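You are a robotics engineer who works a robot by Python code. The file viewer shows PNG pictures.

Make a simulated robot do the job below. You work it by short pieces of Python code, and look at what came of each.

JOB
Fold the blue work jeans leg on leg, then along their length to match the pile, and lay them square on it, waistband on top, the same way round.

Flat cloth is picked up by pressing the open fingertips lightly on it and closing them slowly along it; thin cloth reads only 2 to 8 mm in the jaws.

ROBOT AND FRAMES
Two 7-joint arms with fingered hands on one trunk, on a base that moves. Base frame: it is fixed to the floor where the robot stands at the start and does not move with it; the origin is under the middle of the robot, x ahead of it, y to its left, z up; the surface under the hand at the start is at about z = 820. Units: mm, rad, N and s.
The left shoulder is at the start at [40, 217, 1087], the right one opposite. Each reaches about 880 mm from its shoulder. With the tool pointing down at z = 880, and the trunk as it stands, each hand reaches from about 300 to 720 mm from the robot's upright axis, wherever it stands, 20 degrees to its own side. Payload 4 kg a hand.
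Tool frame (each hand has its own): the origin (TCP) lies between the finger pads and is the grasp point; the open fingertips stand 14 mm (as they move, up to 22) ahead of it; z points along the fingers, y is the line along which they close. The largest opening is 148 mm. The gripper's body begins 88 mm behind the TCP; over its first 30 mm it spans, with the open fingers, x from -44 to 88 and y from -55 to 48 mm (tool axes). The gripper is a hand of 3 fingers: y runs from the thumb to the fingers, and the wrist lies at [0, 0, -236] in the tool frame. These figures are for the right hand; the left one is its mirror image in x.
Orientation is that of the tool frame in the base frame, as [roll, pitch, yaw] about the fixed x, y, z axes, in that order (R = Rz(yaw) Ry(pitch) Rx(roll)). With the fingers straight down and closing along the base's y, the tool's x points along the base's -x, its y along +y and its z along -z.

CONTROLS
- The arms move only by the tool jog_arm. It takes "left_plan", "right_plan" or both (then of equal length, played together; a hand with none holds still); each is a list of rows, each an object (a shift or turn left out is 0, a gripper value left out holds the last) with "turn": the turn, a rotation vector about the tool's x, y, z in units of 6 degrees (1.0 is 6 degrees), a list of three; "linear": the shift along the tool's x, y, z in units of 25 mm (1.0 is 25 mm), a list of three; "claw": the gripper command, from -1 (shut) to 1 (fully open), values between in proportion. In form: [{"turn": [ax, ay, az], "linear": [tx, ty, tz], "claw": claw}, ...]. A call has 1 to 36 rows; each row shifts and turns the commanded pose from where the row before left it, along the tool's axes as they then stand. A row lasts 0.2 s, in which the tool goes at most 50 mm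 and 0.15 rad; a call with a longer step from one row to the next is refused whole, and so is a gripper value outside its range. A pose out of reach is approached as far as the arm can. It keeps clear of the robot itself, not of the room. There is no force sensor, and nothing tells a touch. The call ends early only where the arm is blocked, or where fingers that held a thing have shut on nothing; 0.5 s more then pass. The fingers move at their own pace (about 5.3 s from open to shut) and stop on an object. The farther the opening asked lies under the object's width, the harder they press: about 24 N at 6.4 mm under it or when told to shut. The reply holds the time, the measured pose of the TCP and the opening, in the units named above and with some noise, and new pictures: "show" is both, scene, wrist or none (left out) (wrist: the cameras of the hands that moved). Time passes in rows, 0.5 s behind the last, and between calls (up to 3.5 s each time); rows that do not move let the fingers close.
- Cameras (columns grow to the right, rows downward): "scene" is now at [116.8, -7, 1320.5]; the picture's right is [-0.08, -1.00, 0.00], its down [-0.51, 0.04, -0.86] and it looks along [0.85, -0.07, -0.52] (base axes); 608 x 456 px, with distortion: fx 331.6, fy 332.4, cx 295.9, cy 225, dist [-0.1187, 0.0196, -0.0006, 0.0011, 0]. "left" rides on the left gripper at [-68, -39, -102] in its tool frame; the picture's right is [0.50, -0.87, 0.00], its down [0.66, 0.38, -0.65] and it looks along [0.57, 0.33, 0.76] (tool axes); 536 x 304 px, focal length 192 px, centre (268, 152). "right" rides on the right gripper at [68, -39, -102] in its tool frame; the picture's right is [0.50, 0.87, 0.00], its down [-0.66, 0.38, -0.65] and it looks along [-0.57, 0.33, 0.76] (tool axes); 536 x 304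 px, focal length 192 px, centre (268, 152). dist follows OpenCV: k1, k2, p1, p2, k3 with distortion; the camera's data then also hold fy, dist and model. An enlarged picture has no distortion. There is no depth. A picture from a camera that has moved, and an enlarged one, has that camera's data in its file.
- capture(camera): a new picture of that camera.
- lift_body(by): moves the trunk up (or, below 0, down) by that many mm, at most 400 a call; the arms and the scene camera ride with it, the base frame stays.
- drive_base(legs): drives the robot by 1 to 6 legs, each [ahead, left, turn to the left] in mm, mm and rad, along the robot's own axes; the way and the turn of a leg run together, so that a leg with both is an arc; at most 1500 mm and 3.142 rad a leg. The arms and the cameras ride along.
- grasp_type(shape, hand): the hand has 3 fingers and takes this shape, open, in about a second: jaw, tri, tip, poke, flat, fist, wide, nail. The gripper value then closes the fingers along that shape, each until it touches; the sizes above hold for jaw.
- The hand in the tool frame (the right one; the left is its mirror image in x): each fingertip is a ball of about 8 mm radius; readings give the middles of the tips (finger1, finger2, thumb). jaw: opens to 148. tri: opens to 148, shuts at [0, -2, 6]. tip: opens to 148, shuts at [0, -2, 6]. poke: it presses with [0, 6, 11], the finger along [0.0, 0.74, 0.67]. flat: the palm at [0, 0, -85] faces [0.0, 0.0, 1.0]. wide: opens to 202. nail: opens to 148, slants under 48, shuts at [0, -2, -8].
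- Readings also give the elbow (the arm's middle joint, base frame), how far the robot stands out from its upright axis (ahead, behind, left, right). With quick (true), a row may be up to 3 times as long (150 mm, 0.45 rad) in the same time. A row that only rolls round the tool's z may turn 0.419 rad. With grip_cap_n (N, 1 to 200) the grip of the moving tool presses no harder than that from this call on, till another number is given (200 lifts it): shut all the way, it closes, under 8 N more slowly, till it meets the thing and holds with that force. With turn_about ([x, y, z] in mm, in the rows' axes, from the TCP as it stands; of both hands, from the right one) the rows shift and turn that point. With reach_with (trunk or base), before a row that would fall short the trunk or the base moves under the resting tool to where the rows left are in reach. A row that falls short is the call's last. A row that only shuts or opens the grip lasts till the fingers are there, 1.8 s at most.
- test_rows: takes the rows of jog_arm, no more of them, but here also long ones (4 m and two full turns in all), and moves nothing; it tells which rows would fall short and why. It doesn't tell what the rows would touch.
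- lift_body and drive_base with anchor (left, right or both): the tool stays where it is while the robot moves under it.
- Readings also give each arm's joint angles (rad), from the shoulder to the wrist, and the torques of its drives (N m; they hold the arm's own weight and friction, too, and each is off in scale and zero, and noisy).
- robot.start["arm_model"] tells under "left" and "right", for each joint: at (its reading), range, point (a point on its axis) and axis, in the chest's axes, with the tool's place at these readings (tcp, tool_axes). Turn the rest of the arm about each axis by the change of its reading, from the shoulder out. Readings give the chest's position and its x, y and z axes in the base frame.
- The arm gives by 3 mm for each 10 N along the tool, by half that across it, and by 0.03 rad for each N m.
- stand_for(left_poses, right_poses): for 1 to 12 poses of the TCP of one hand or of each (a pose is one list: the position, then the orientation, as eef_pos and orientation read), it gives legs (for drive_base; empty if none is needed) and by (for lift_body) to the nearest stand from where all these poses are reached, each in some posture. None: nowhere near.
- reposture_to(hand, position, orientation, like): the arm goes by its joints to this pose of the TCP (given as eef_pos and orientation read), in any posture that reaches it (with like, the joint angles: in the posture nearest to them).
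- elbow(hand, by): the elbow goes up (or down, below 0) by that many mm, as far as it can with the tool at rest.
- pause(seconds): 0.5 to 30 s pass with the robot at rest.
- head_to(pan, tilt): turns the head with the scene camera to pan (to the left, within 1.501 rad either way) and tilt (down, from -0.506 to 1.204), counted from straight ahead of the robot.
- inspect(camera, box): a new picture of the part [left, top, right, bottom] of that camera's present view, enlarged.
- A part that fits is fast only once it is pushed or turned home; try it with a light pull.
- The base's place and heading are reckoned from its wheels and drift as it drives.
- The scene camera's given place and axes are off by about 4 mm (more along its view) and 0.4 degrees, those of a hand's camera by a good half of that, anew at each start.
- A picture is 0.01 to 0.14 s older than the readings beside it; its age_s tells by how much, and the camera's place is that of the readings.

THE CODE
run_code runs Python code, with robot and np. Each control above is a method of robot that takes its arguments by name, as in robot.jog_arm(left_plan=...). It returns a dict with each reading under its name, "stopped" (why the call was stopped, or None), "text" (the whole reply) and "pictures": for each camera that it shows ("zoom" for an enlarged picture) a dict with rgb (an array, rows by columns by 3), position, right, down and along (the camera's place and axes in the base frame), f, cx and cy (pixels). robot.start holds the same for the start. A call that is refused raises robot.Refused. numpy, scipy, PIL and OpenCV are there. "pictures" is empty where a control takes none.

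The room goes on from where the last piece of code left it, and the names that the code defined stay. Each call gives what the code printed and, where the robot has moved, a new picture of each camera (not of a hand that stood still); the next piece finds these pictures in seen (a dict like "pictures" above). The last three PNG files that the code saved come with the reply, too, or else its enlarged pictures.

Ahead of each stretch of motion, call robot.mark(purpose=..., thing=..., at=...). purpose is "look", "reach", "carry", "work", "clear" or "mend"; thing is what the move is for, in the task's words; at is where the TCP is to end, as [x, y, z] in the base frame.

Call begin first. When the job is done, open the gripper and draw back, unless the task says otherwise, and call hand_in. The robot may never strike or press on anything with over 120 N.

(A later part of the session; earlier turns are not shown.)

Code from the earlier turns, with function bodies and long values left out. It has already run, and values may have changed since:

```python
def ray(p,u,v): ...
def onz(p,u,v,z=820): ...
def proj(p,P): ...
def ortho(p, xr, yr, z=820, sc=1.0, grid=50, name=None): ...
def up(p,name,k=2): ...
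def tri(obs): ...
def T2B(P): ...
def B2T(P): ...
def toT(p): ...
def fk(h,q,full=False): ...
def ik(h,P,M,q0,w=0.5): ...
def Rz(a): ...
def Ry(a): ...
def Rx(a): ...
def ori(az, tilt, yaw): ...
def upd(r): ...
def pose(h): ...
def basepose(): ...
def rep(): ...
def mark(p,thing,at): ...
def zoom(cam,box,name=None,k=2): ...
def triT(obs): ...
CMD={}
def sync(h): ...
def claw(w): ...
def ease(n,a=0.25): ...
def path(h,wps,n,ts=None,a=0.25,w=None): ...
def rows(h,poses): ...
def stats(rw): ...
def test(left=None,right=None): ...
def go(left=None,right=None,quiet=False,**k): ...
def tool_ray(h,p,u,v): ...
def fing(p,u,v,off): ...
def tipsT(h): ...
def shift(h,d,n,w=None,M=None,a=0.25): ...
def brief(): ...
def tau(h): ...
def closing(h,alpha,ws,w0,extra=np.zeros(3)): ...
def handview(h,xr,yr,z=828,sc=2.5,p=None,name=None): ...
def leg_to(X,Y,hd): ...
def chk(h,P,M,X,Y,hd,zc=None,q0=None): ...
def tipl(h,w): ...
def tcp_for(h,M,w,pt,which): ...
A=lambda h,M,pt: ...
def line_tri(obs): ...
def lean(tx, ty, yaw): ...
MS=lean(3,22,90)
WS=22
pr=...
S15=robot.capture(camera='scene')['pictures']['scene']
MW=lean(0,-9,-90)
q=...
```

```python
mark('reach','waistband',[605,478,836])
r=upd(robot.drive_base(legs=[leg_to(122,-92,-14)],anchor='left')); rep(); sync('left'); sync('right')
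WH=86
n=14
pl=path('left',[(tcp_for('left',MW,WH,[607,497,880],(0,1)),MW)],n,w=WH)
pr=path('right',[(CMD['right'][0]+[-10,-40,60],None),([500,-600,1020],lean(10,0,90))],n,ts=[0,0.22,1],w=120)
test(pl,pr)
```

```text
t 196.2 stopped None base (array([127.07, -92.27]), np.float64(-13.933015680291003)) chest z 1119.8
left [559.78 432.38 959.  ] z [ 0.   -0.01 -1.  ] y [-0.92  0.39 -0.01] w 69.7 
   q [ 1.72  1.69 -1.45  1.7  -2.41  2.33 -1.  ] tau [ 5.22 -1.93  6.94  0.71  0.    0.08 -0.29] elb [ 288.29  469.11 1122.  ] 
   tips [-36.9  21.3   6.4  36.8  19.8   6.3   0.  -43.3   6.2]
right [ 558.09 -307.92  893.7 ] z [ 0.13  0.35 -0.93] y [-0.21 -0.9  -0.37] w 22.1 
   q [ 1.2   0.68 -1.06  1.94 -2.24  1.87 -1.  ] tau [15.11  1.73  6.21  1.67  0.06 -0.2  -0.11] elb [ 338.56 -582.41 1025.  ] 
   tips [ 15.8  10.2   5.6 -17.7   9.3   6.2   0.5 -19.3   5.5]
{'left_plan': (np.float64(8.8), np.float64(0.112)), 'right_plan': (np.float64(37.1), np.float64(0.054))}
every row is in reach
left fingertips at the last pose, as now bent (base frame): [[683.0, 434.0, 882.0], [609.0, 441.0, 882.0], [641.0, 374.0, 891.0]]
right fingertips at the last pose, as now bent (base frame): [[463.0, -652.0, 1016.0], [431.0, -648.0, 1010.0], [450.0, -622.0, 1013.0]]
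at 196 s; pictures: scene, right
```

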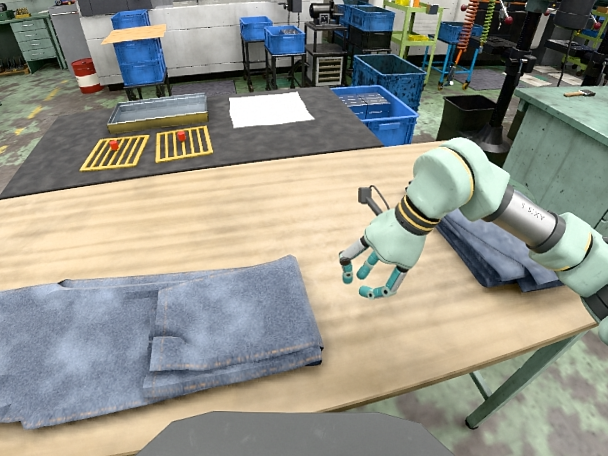

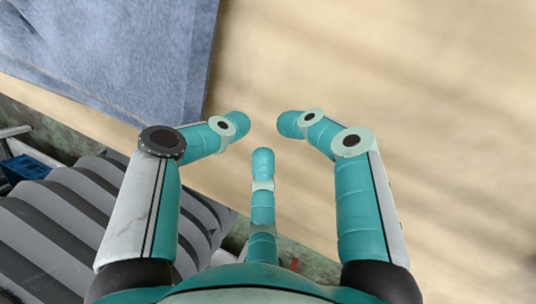

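```python
n=16
pl=path('left',[(tcp_for('left',MW,WH,[607,497,880],(0,1)),MW)],n,w=WH)
pr=path('right',[(CMD['right'][0]+[0,-40,60],None),([620,-670,1060],lean(48,-10,60))],n,ts=[0,0.2,1],w=120)
test(pl,pr)
mark('reach','waistband',pl[-1][0])
r=go(pl,pr,quiet=True); brief()
L10=robot.capture(camera='left')['pictures']['left']; R10=robot.capture(camera='right')['pictures']['right']
handview('left',(460,780),(320,600),z=832,sc=2.5,p=L10,name='o.png')
ortho(toT(R10),(400,950),(-950,-480),z=860,sc=1.8,name='o2.png',grid=50); up(R10,'r.png')
```

```text
{'left_plan': (np.float64(7.7), np.float64(0.098)), 'right_plan': (np.float64(41.5), np.float64(0.088))}
every row is in reach
left fingertips at the last pose, as now bent (base frame): [[683.0, 434.0, 882.0], [609.0, 441.0, 882.0], [641.0, 374.0, 892.0]]
right fingertips at the last pose, as now bent (base frame): [[569.0, -738.0, 1064.0], [553.0, -721.0, 1041.0], [574.0, -705.0, 1060.0]]
left err [-0.32 -1.76  0.98] rot [0.09 0.17 0.07] w 85.6
right err [ 0.37 -0.95 -1.  ] rot [-0.05  0.21 -0.07] w 117.7
["left joints allow a turn about the tool's z of: [0.698, -5.236]", "right joints allow a turn about the tool's z of: [4.712, -1.745]"]
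   left tips z [880.46 881.76 893.02] tau [ 7.28  1.42  7.13  0.61  0.22  0.17 -0.25] tips [-43.6  25.1   6.5  44.1  25.4   5.4  -0.4 -51.3   5.9] chest 1119.1
   right tips z [1086.93 1005.09 1072.42] tau [12.35  3.39  6.51  1.61 -0.31 -0.47 -0.04] tips [ 58.8  33.9   6.  -59.   33.8   5.8  -0.4 -67.2   6.2] chest 1119.1
at 201 s; pictures: scene, right, left, o.png, o2.png, r.png
```

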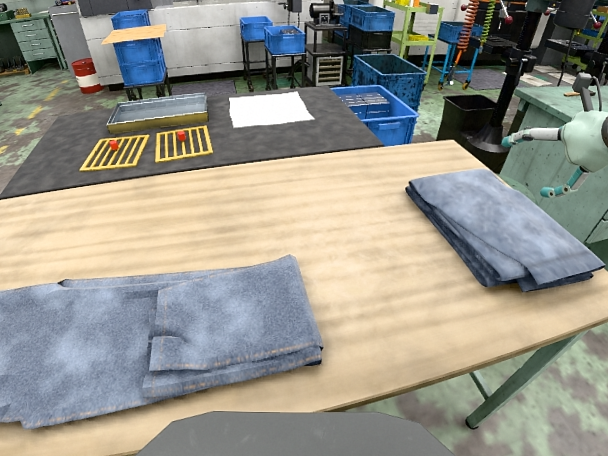

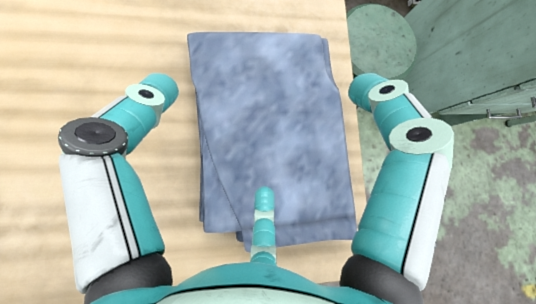

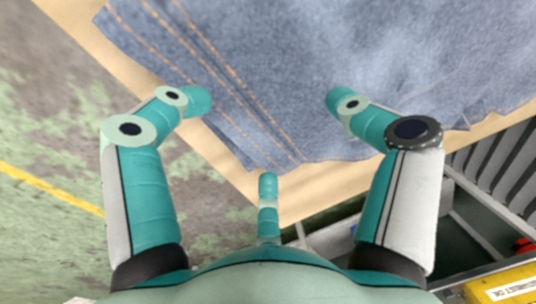

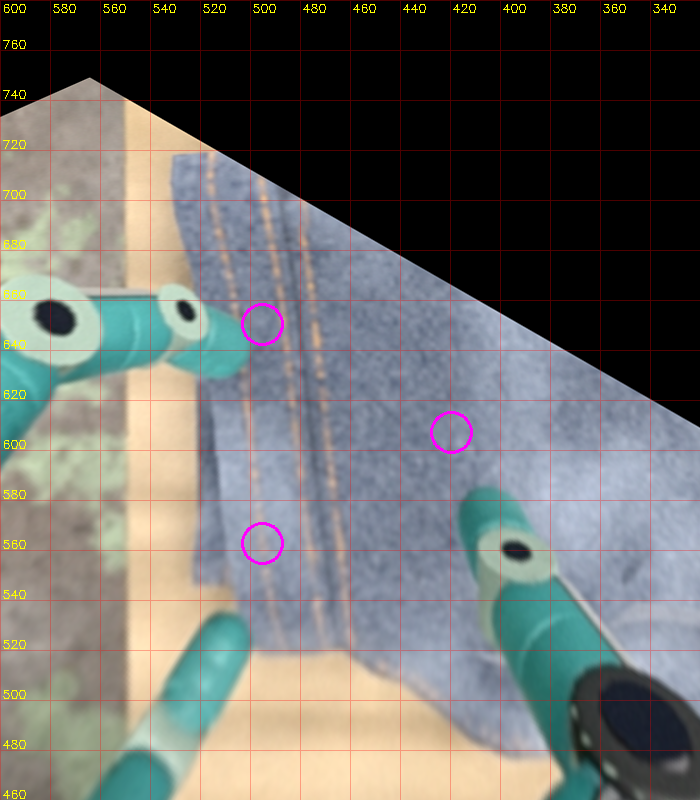

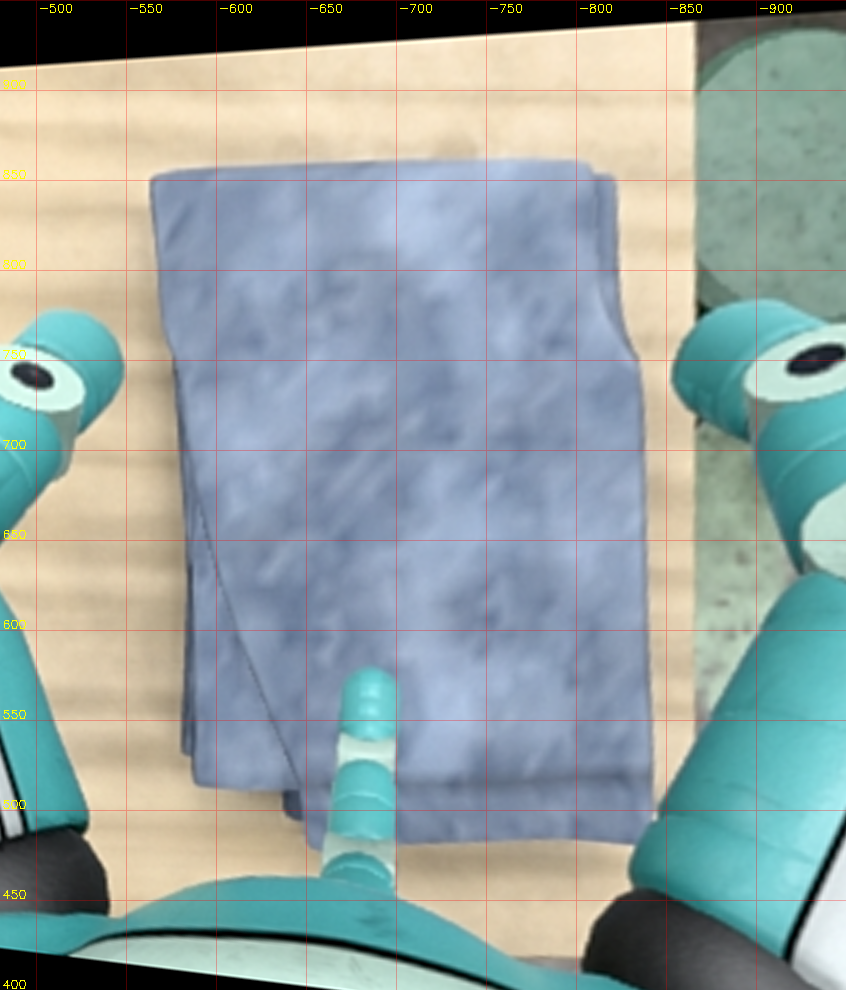

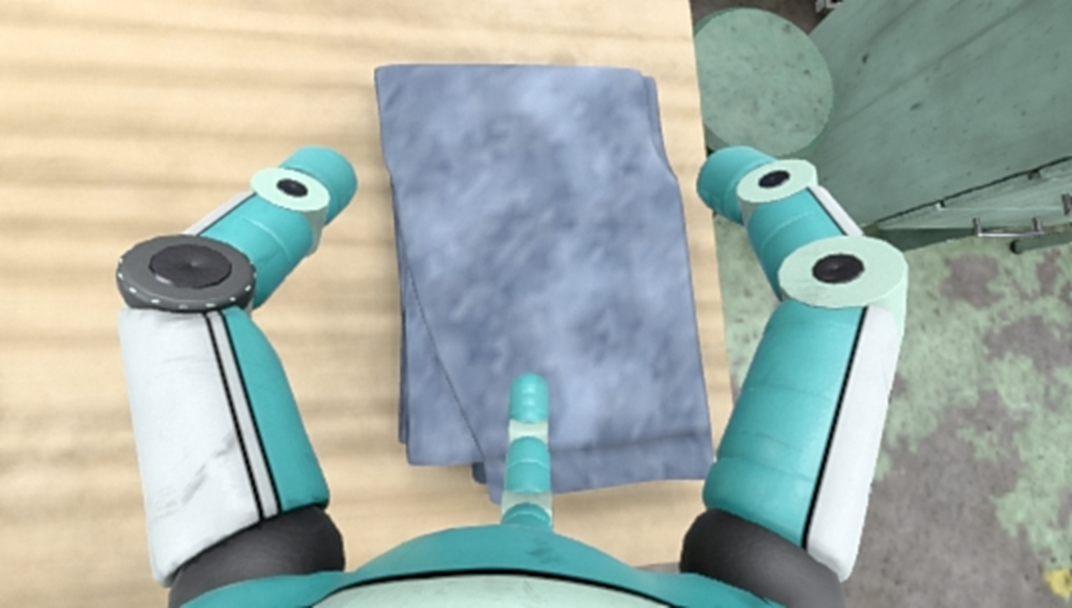

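```python
S16=seen['scene']
print('far left',triT([(R10,375/2,68/2),(S16,409,181)]),'far right',triT([(R10,645/2,70/2),(S16,487,169)]),'wb right',triT([(R10,712/2,477/2),(S16,605,265)]),'wb left',triT([(R10,492/2,502/2),(S16,538,283)]))
MW=Rz(3)@lean(0,-9,-90)
G=tcp_for('left',MW,WH,[614,496,829.7],(0,1))
r=go(path('left',[(G,MW)],6,w=WH),None,quiet=True); brief()
ws=list(np.linspace(86,44,11)[1:])
pl=[(G+[0,(86-w)/4,-(86-w)/4*0.156-1.0*min(1,i/5)],MW,w) for i,w in enumerate(ws)]
r=go(pl,None,quiet=True); brief()
zoom('left',[120,20,400,220],'zl.png');
```

```text
far left (array([ 846.6 , -565.86,  865.93]), [0.2, 0.2]) far right (array([ 845.36, -807.12,  874.03]), [2.3, 2.3]) wb right (array([ 479.14, -842.65,  859.84]), [2.8, 2.8]) wb left (array([ 480.55, -652.37,  863.56]), [0.0, 0.0])
left err [-0.65 -2.13  4.78] rot [0.49 0.03 0.05] w 85.9
["left joints allow a turn about the tool's z of: [0.873, -5.061]"]
   left tips z [834.36 834.47 846.16] tau [ 5.61  3.08  4.44  0.53  0.37 -0.02 -0.21] tips [-43.1  24.4   6.5  45.3  26.3   6.1  -0.4 -51.3   5.9] chest 1119.2
   right tips z [1086.49 1004.65 1072.11] tau [12.14  3.08  6.37  1.28 -0.35 -0.48 -0.06] tips [ 58.8  33.9   6.  -59.   33.8   5.8  -0.4 -67.2   6.2] chest 1119.2
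left err [ 0.33 -2.91  4.12] rot [ 0.09 -0.11  0.05] w 41.6
["left joints allow a turn about the tool's z of: [0.698, -5.061]"]
   left tips z [835.17 836.01 839.89] tau [ 5.45  4.84  4.17 -0.05 -0.47 -0.1  -0.34] tips [-21.7  11.8   4.2  22.   12.8   3.1   0.6 -29.2   5.8] chest 1119.2
   right tips z [1087.29 1005.45 1072.91] tau [12.22  4.04  6.54  1.76 -0.3  -0.49 -0.02] tips [ 58.8  33.9   6.  -59.   33.8   5.8  -0.4 -67.2   6.2] chest 1119.2
at 205 s; pictures: scene, left, zl.png
```

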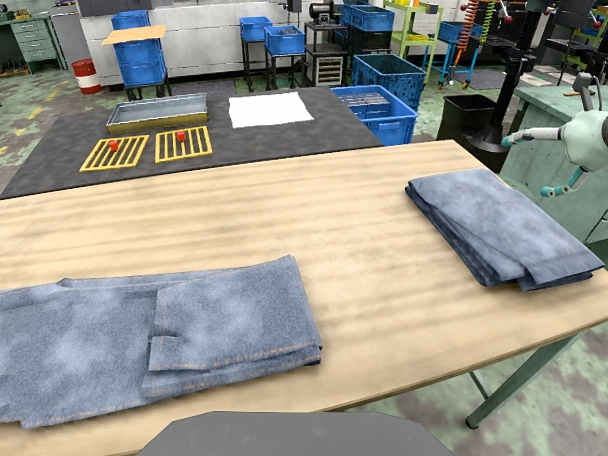

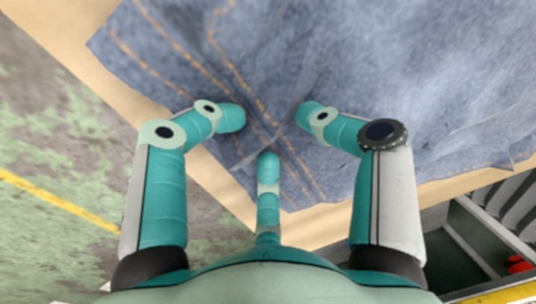

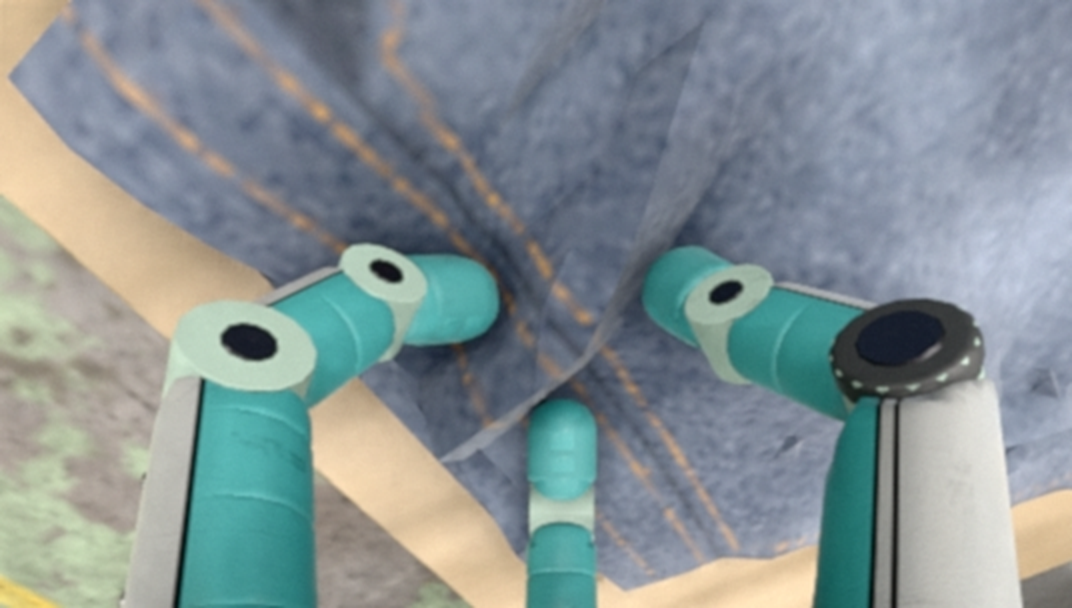

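```python
handview('left',(460,780),(320,600),z=832,sc=2.5,p=seen['left'],name='o.png')
r=upd(robot.head_to(pan=0.75,tilt=0.75))
S17=r['pictures']['scene']; uv,_=proj(S17,T2B([614,490,840])); u,v=uv[0]; print(u,v)
zoom('scene',[max(0,u-80),v-70,max(0,u-80)+180,v+65],'zs.png');
```

```text
177.8996372013143 202.491670571643
at 207 s; pictures: scene, o.png, zs.png
```

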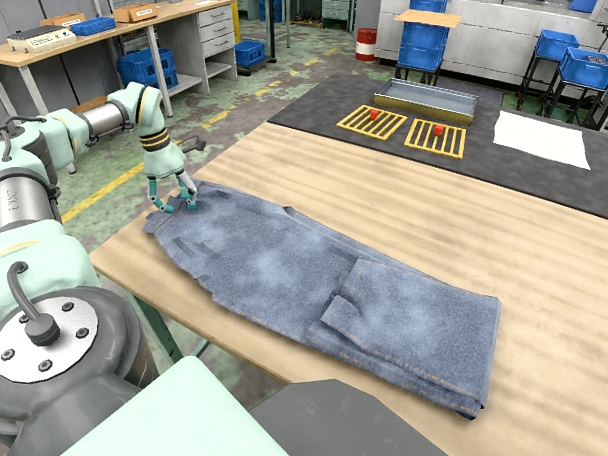

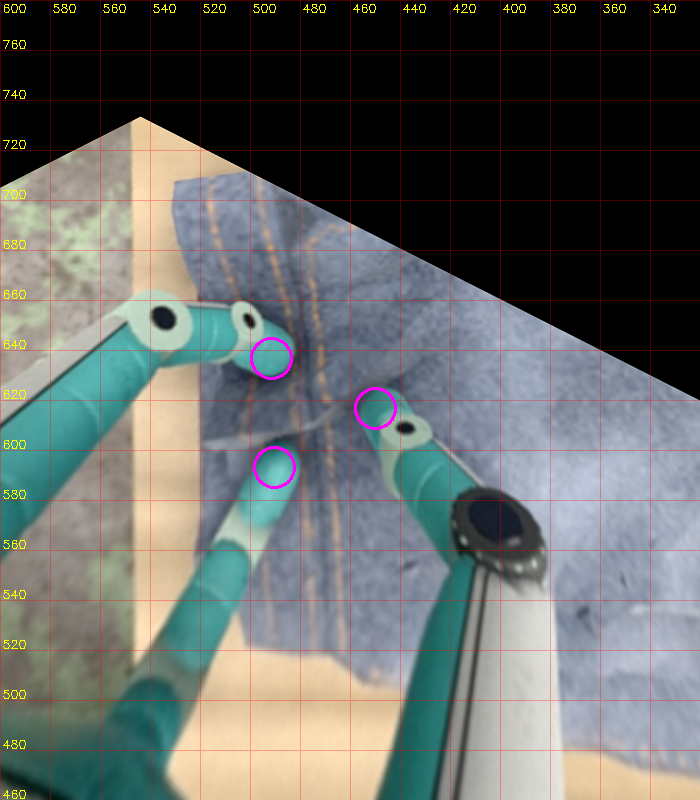

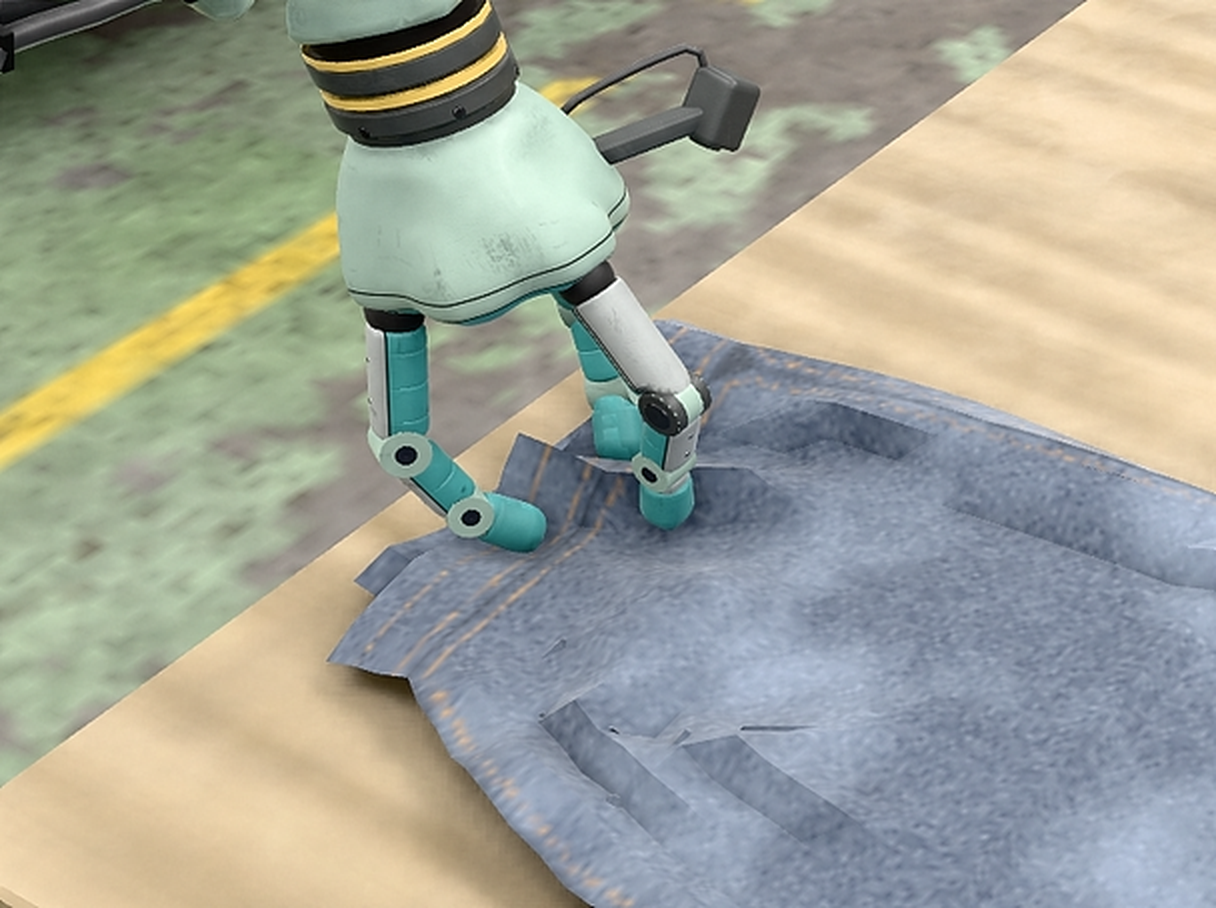

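```python
ws=[40,36,32,28,24,20,16,0,0]
pl=[(G+[0,(86-max(w,14))/4,-(86-max(w,14))/4*0.156-1.0-min(2.5,0.8*(i+1))],MW,w) for i,w in enumerate(ws)]
r=go(pl,None,quiet=True); brief()
mark('work','waistband, folded over the cuffs',[614,460,890])
r=go(path('left',[([614,462,888],MW)],6,w=0),None,quiet=True); brief()
zoom('left',[120,20,400,220],'zl.png'); zoom('scene',[110,120,270,260],'zs.png');
```

```text
left err [ 0.45 -4.68  4.09] rot [-0.09 -0.   -0.06] w 20.5
["left joints allow a turn about the tool's z of: [0.698, -5.236]"]
   left tips z [836.56 837.84 837.42] tau [ 5.81  4.73  4.46 -0.81 -0.6  -0.47 -0.29] tips [ -8.9   2.8   0.4   8.    1.6  -0.7   0.1 -10.1   1.6] chest 1119.2
   right tips z [1087.19 1005.35 1072.81] tau [12.27  3.1   6.5   1.5  -0.31 -0.47 -0.04] tips [ 58.8  33.9   6.  -59.   33.8   5.8  -0.4 -67.2   6.2] chest 1119.2
left err [ 0.2  -1.61  0.4 ] rot [0.19 0.12 0.05] w 17.6
["left joints allow a turn about the tool's z of: [0.698, -5.061]"]
   left tips z [885.61 887.21 886.52] tau [ 7.57  2.21  7.08  0.4   0.32  0.24 -0.35] tips [-10.7   4.5   2.1   8.3   1.4   1.    0.4  -9.7   3.4] chest 1119.1
   right tips z [1087.73 1005.89 1073.22] tau [12.13  3.28  6.47  1.49 -0.3  -0.49 -0.05] tips [ 58.8  33.9   6.  -59.   33.8   5.8  -0.4 -67.2   6.2] chest 1119.1
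at 211 s; pictures: scene, left, zl.png, zs.png
```

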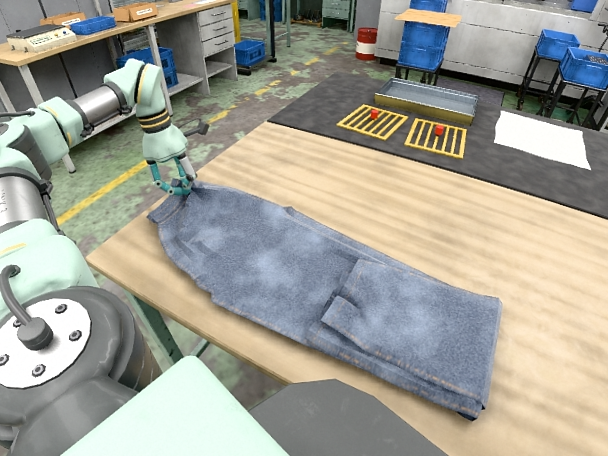

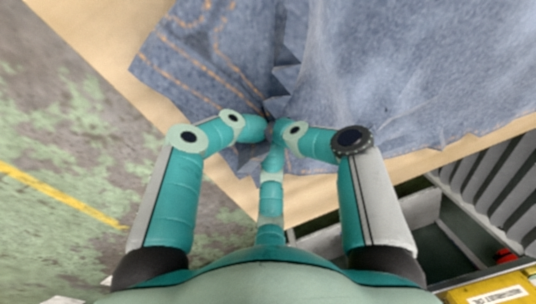

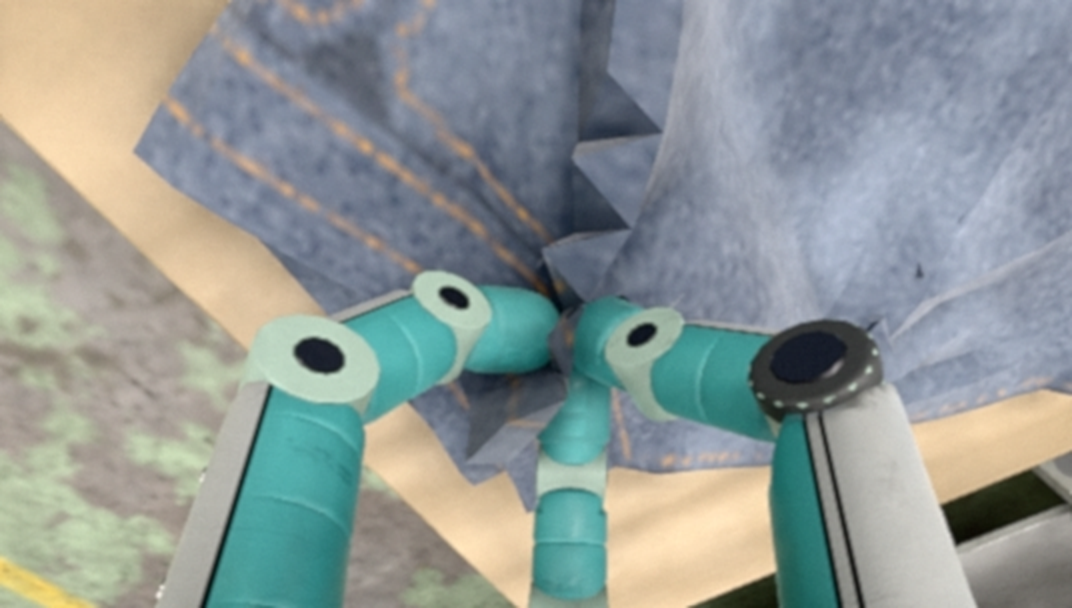

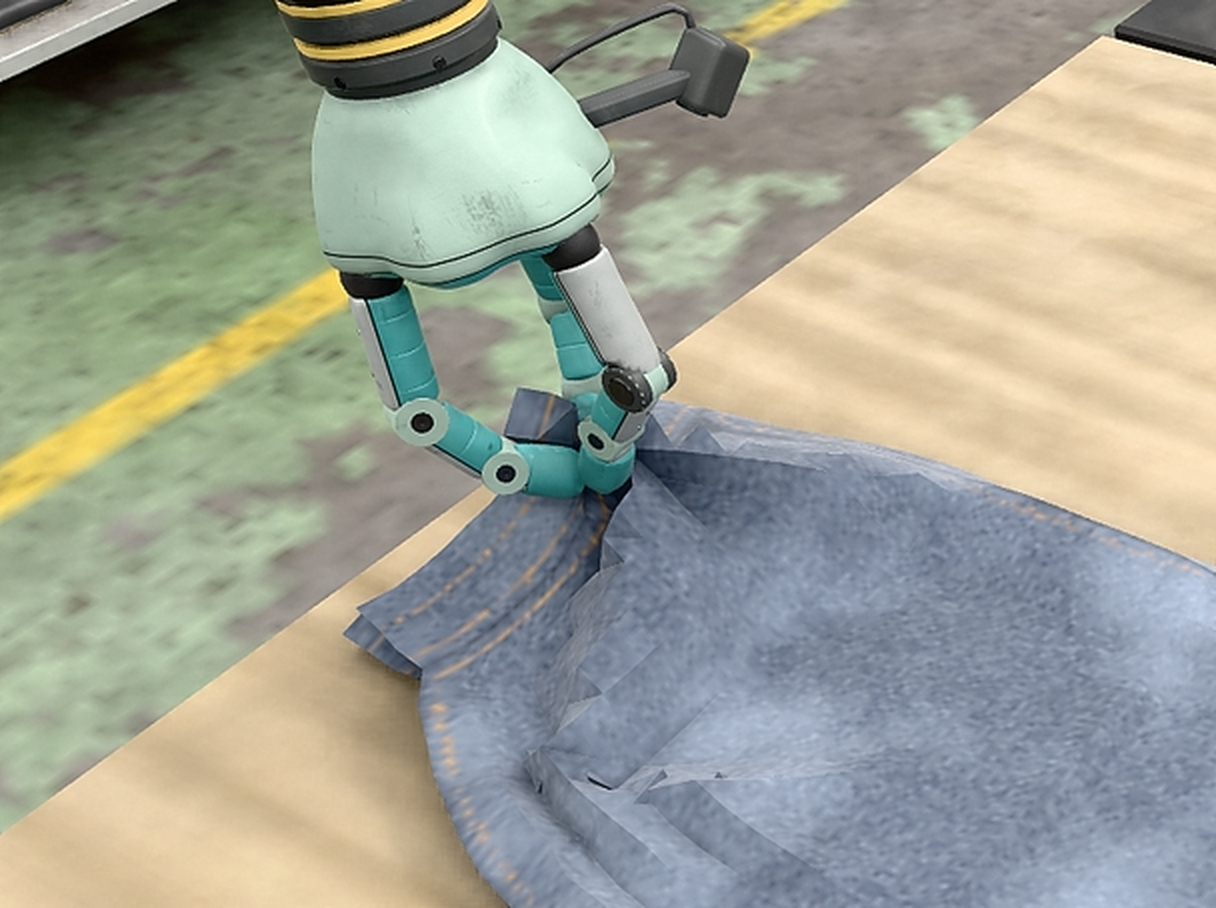

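```python
r=go(path('left',[([614,435,925],MW)],4,w=0),None,quiet=True); brief()
handview('left',(460,780),(320,600),z=826,sc=2.5,p=robot.capture(camera='left')['pictures']['left'],name='o.png')
zoom('left',[60,0,340,220],'zl.png'); zoom('scene',[110,120,270,260],'zs.png');
```

```text
left err [ 0.33 -2.1   0.1 ] rot [0.19 0.12 0.05] w 17.0
["left joints allow a turn about the tool's z of: [0.873, -5.061]"]
   left tips z [922.31 923.91 923.22] tau [ 8.09  0.95  7.35  0.85  0.27  0.2  -0.37] tips [-10.7   4.5   2.1   8.3   1.4   1.    0.4  -9.7   3.4] chest 1119.1
   right tips z [1087.63 1005.79 1073.12] tau [12.18  3.55  6.48  1.48 -0.28 -0.49 -0.05] tips [ 58.8  33.9   6.  -59.   33.8   5.8  -0.4 -67.2   6.2] chest 1119.1
at 212 s; pictures: scene, left, o.png, zl.png, zs.png
```

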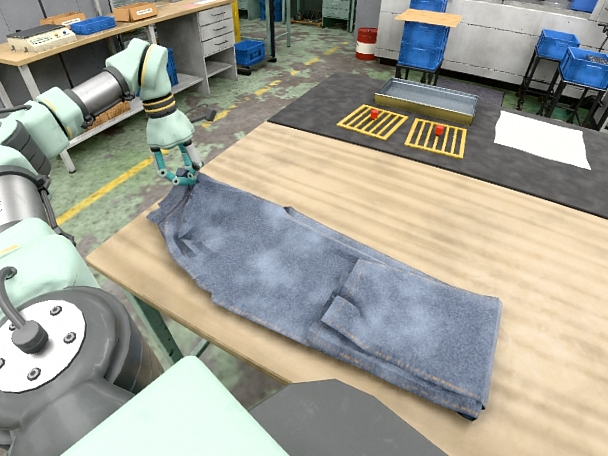

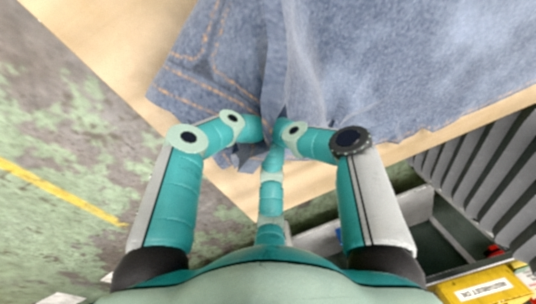

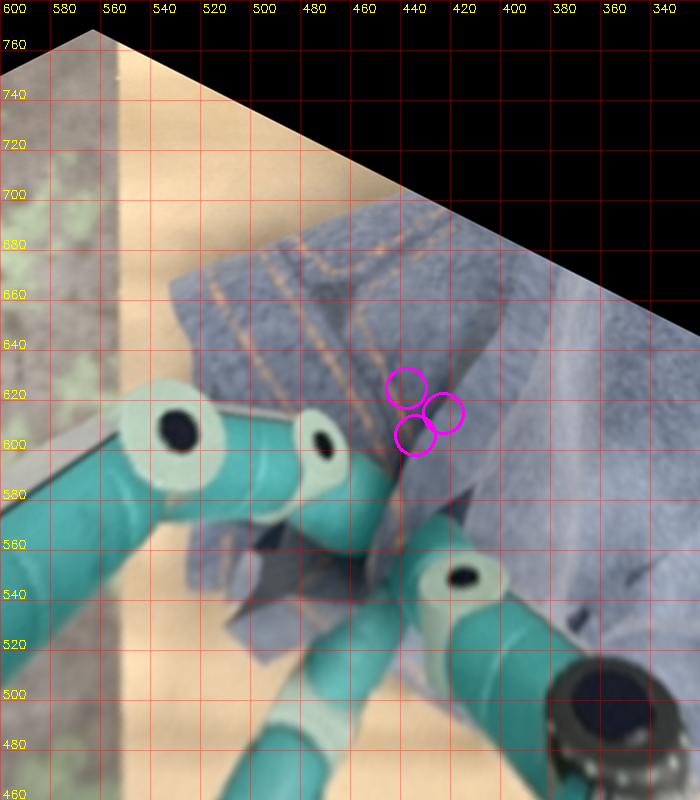

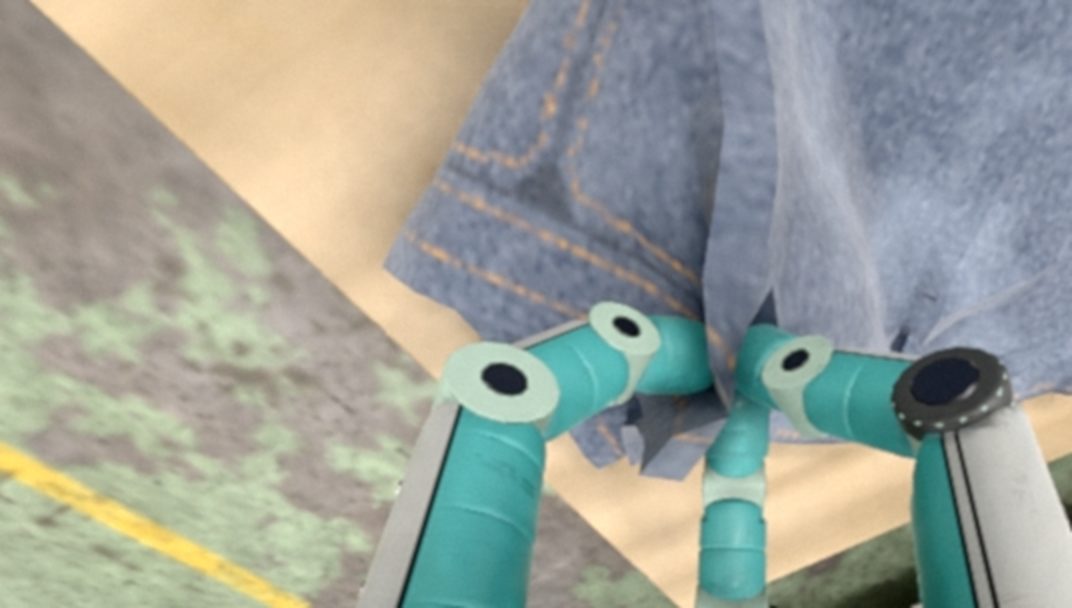

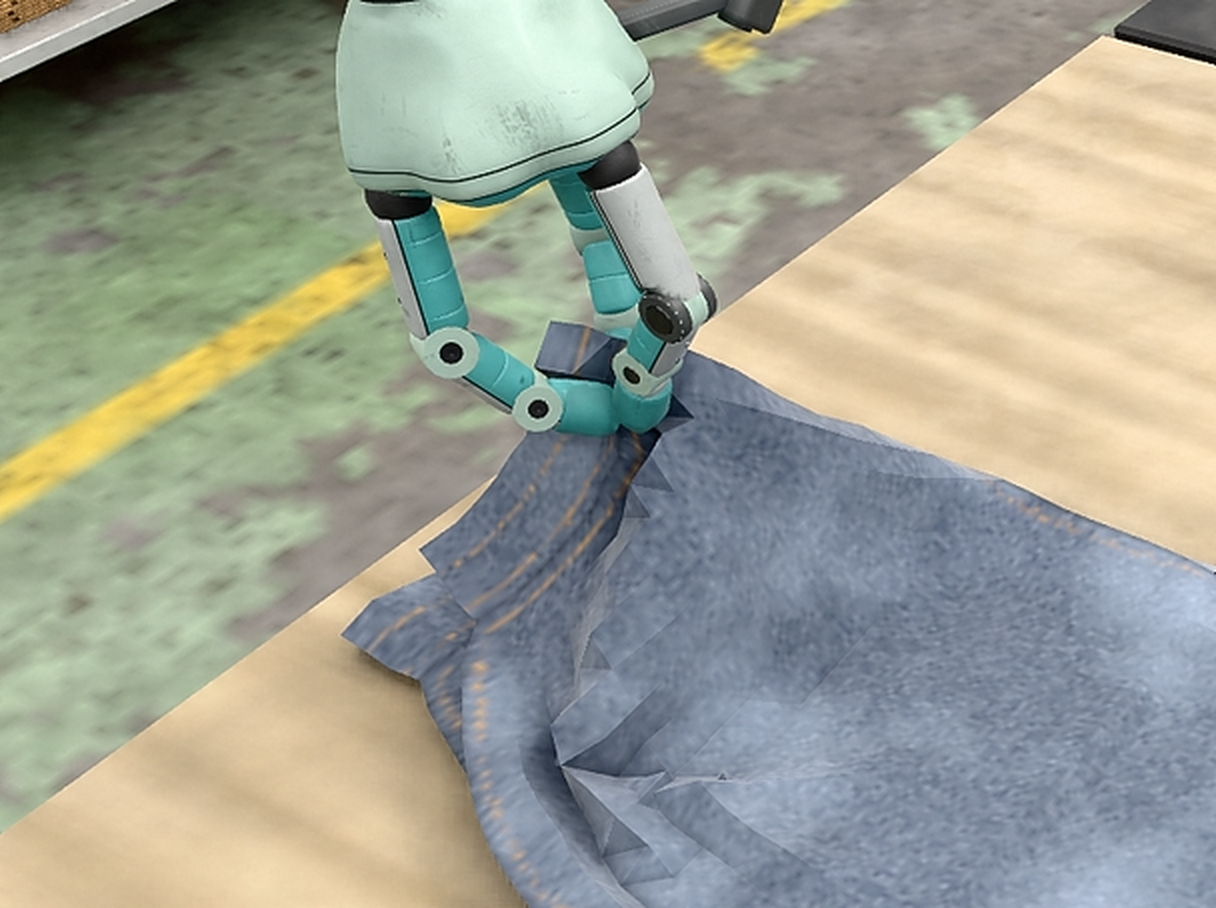

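```python
mark('mend','waistband',[630,506,842])
pl=path('left',[([622,475,885],MW),([630,505,843],MW)],7,w=0)
P=pl[-1][0]
pl+=[(P+[0,0,1.0*(i+1)],MW,100) for i in range(8)]
sv=list(CMD['left']); CMD['left']=list(pl[-1])
MD=lean(0,0,-60)
pl+=path('left',[(P+[0,-8,40],MW),([612,415,885],MD)],9,w=110)
CMD['left']=sv
test(pl)
r=go(pl,None,quiet=True); brief()
handview('left',(440,780),(300,600),z=830,sc=2.5,p=robot.capture(camera='left')['pictures']['left'],name='o.png')
zoom('scene',[110,120,290,290],'zs.png')
ortho(toT(robot.capture(camera='scene')['pictures']['scene']),(350,850),(-400,650),z=835,name='o3.png',sc=1.2);
```

```text
{'left_plan': (np.float64(20.9), np.float64(0.098))}
every row is in reach
left fingertips at the last pose, as now bent (base frame): [[653.0, 367.0, 884.0], [638.0, 357.0, 885.0], [649.0, 351.0, 883.0]]
left err [ 0.51 -2.02  0.6 ] rot [ 0.22  0.26 -0.24] w 105.3
["left joints allow a turn about the tool's z of: [1.571, -4.363]"]
   left tips z [879.77 881.09 878.65] tau [ 7.59  3.55  7.35  0.83  0.21  0.06 -0.26] tips [-54.2  31.1   5.9  55.5  31.4   4.8   0.1 -63.    6.6] chest 1119.1
   right tips z [1087.53 1005.69 1073.02] tau [12.15  3.65  6.55  1.63 -0.3  -0.49 -0.05] tips [ 58.8  33.9   6.  -59.   33.8   5.8  -0.4 -67.2   6.2] chest 1119.1
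at 217 s; pictures: scene, left, o.png, zs.png, o3.png
```

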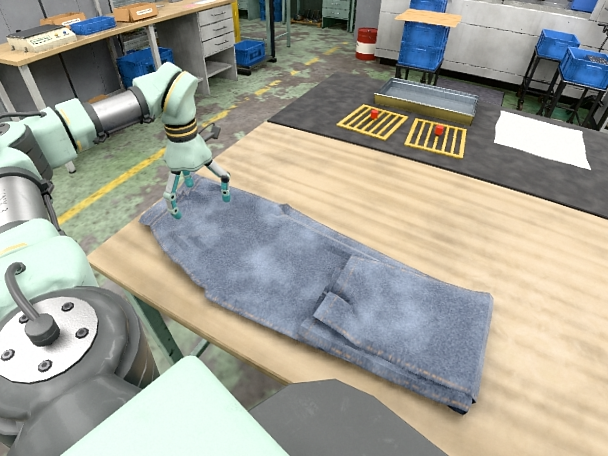

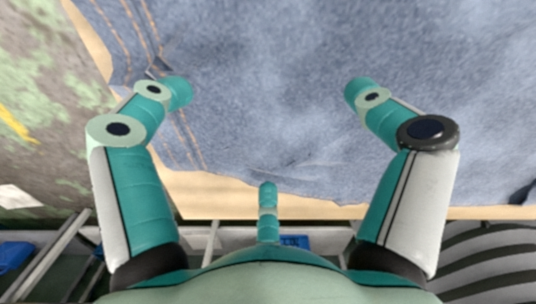

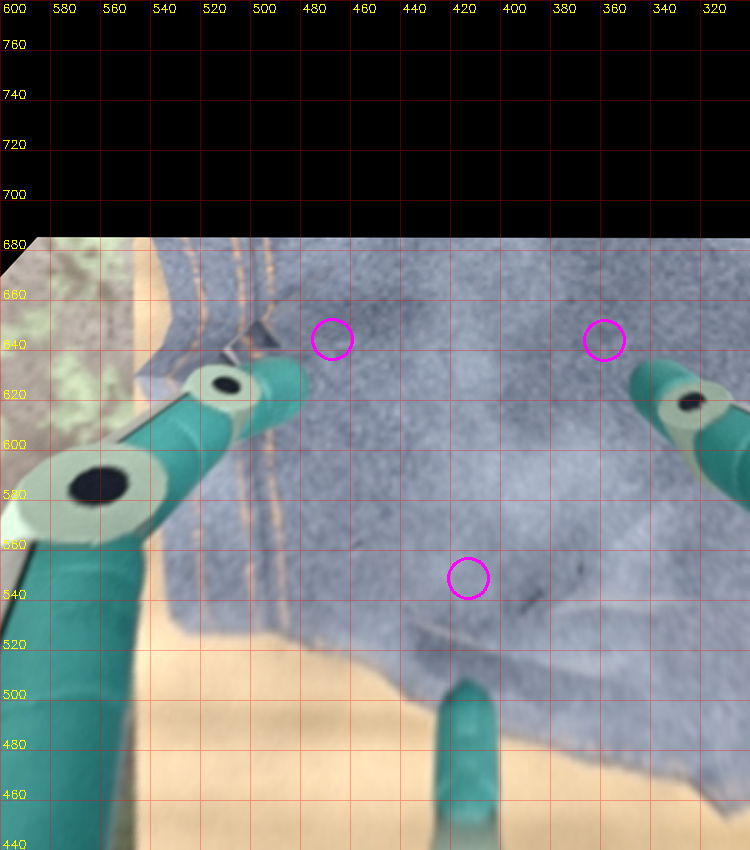

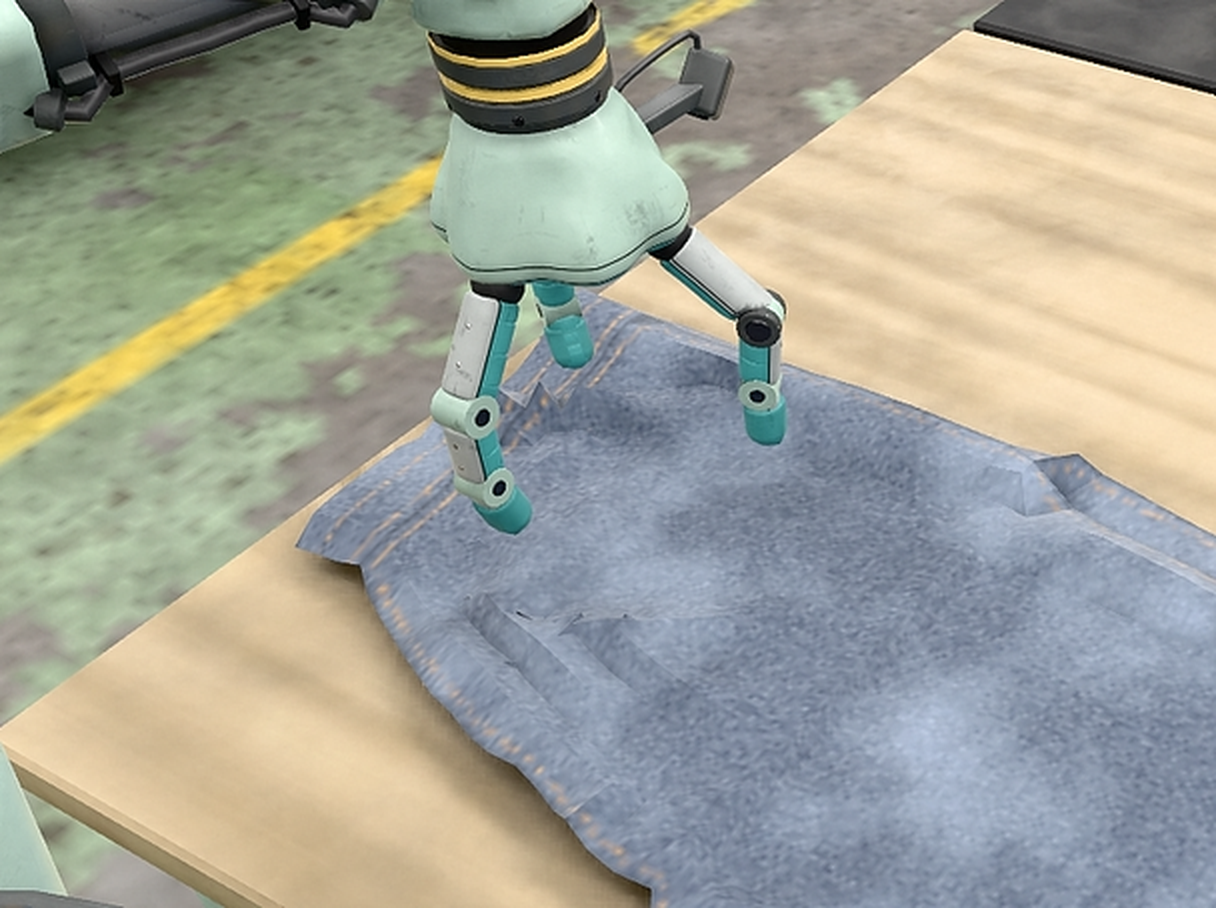

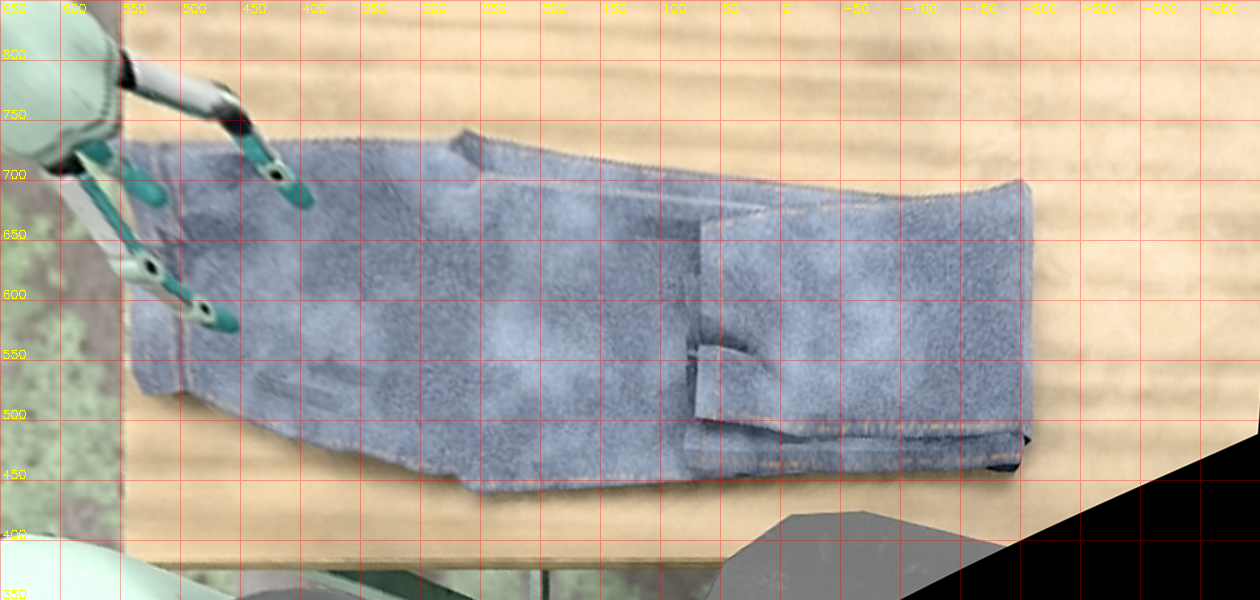

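```python
mark('work','jeans, slid till the waistband overhangs',[602,478,835])
pl=path('left',[([602,412,850],MD),([602,412,835.3],MD)],5,w=105)
sv=list(CMD['left']); CMD['left']=list(pl[-1])
pl+=path('left',[([602,478,835.3],MD)],8,w=105)
CMD['left']=sv
r=go(pl,None,quiet=True); brief()
handview('left',(440,780),(360,660),z=828,sc=2.5,p=robot.capture(camera='left')['pictures']['left'],name='o.png')
ortho(toT(robot.capture(camera='scene')['pictures']['scene']),(350,850),(-400,700),z=835,name='o3.png',sc=1.2);
```

```text
left err [ 1.26 -5.79  4.8 ] rot [ 0.32 -0.15 -0.12] w 102.9
["left joints allow a turn about the tool's z of: [1.396, -4.363]"]
   left tips z [833.86 834.45 833.58] tau [ 4.47  7.32  4.59 -1.24 -0.93 -0.46 -0.15] tips [-50.6  28.6   6.6  52.3  30.9   5.5   0.5 -59.2   6.3] chest 1119.3
   right tips z [1086.99 1005.15 1072.61] tau [12.47  3.25  6.52  1.51 -0.31 -0.49 -0.03] tips [ 58.8  33.9   6.  -59.   33.8   5.8  -0.4 -67.2   6.2] chest 1119.3
at 221 s; pictures: scene, left, o.png, o3.png
```

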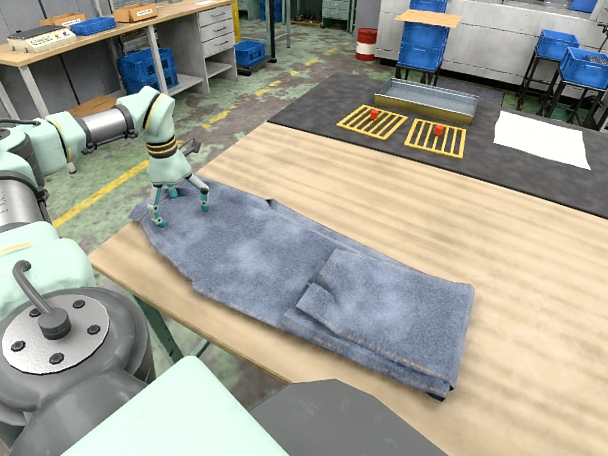

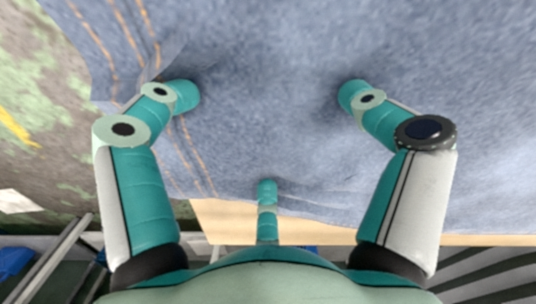

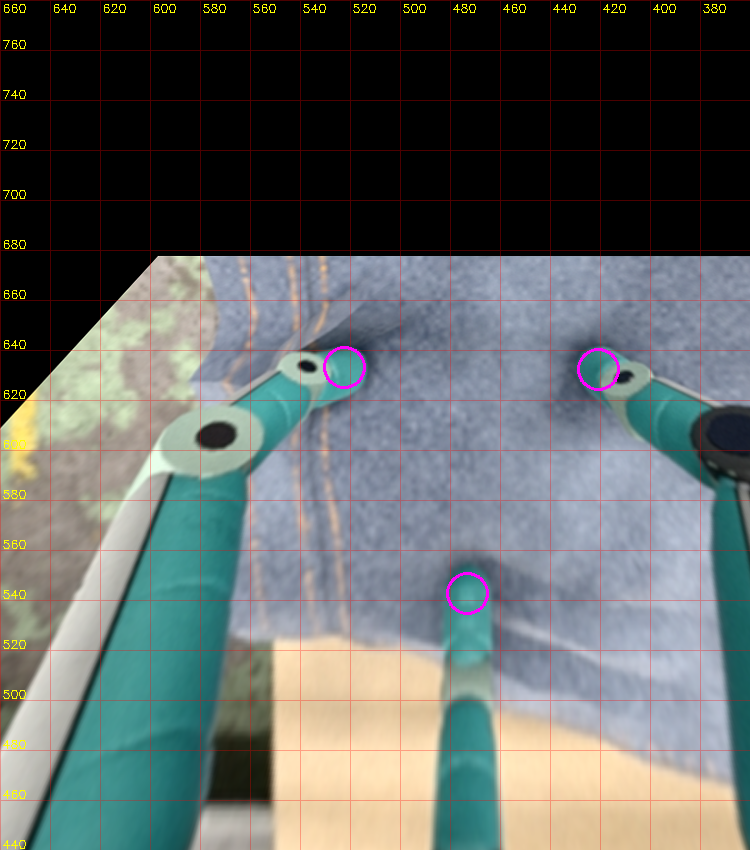

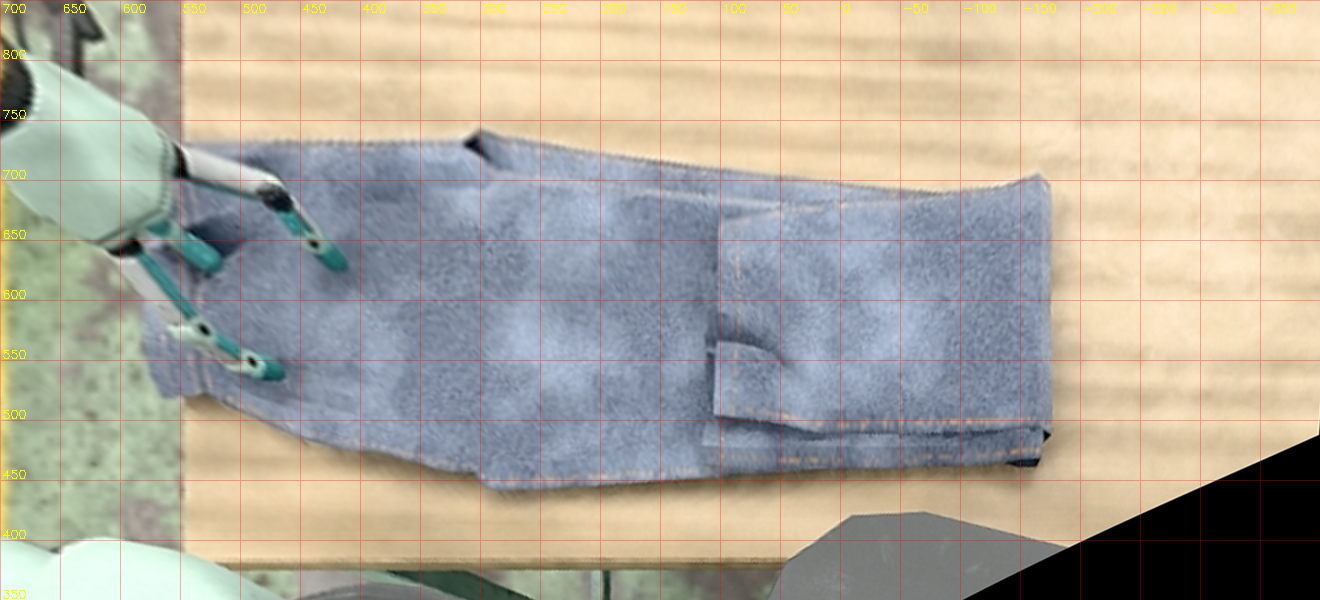

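```python
pl=path('left',[([602,479,832.3],MD),([602,505,832.3],MD)],6,ts=[0,0.25,1],w=105)
r=go(pl,None,quiet=True); brief()
handview('left',(440,780),(360,660),z=828,sc=2.5,p=robot.capture(camera='left')['pictures']['left'],name='o.png')
ortho(toT(robot.capture(camera='scene')['pictures']['scene']),(350,850),(-400,700),z=835,name='o3.png',sc=1.2);
```

```text
left err [ 1.25 -6.7   6.8 ] rot [ 0.32 -0.15 -0.12] w 104.5
["left joints allow a turn about the tool's z of: [1.396, -4.538]"]
   left tips z [833.17 832.85 832.78] tau [ 3.14  6.96  3.1  -1.95 -1.08 -0.57 -0.28] tips [-52.2  29.    6.3  52.1  30.    6.1  -0.3 -60.7   6.1] chest 1119.2
   right tips z [1086.65 1004.81 1072.4 ] tau [12.44  3.66  6.46  1.53 -0.32 -0.46 -0.04] tips [ 58.8  33.9   6.  -59.   33.8   5.8  -0.4 -67.2   6.2] chest 1119.2
at 222 s; pictures: scene, left, o.png, o3.png
```

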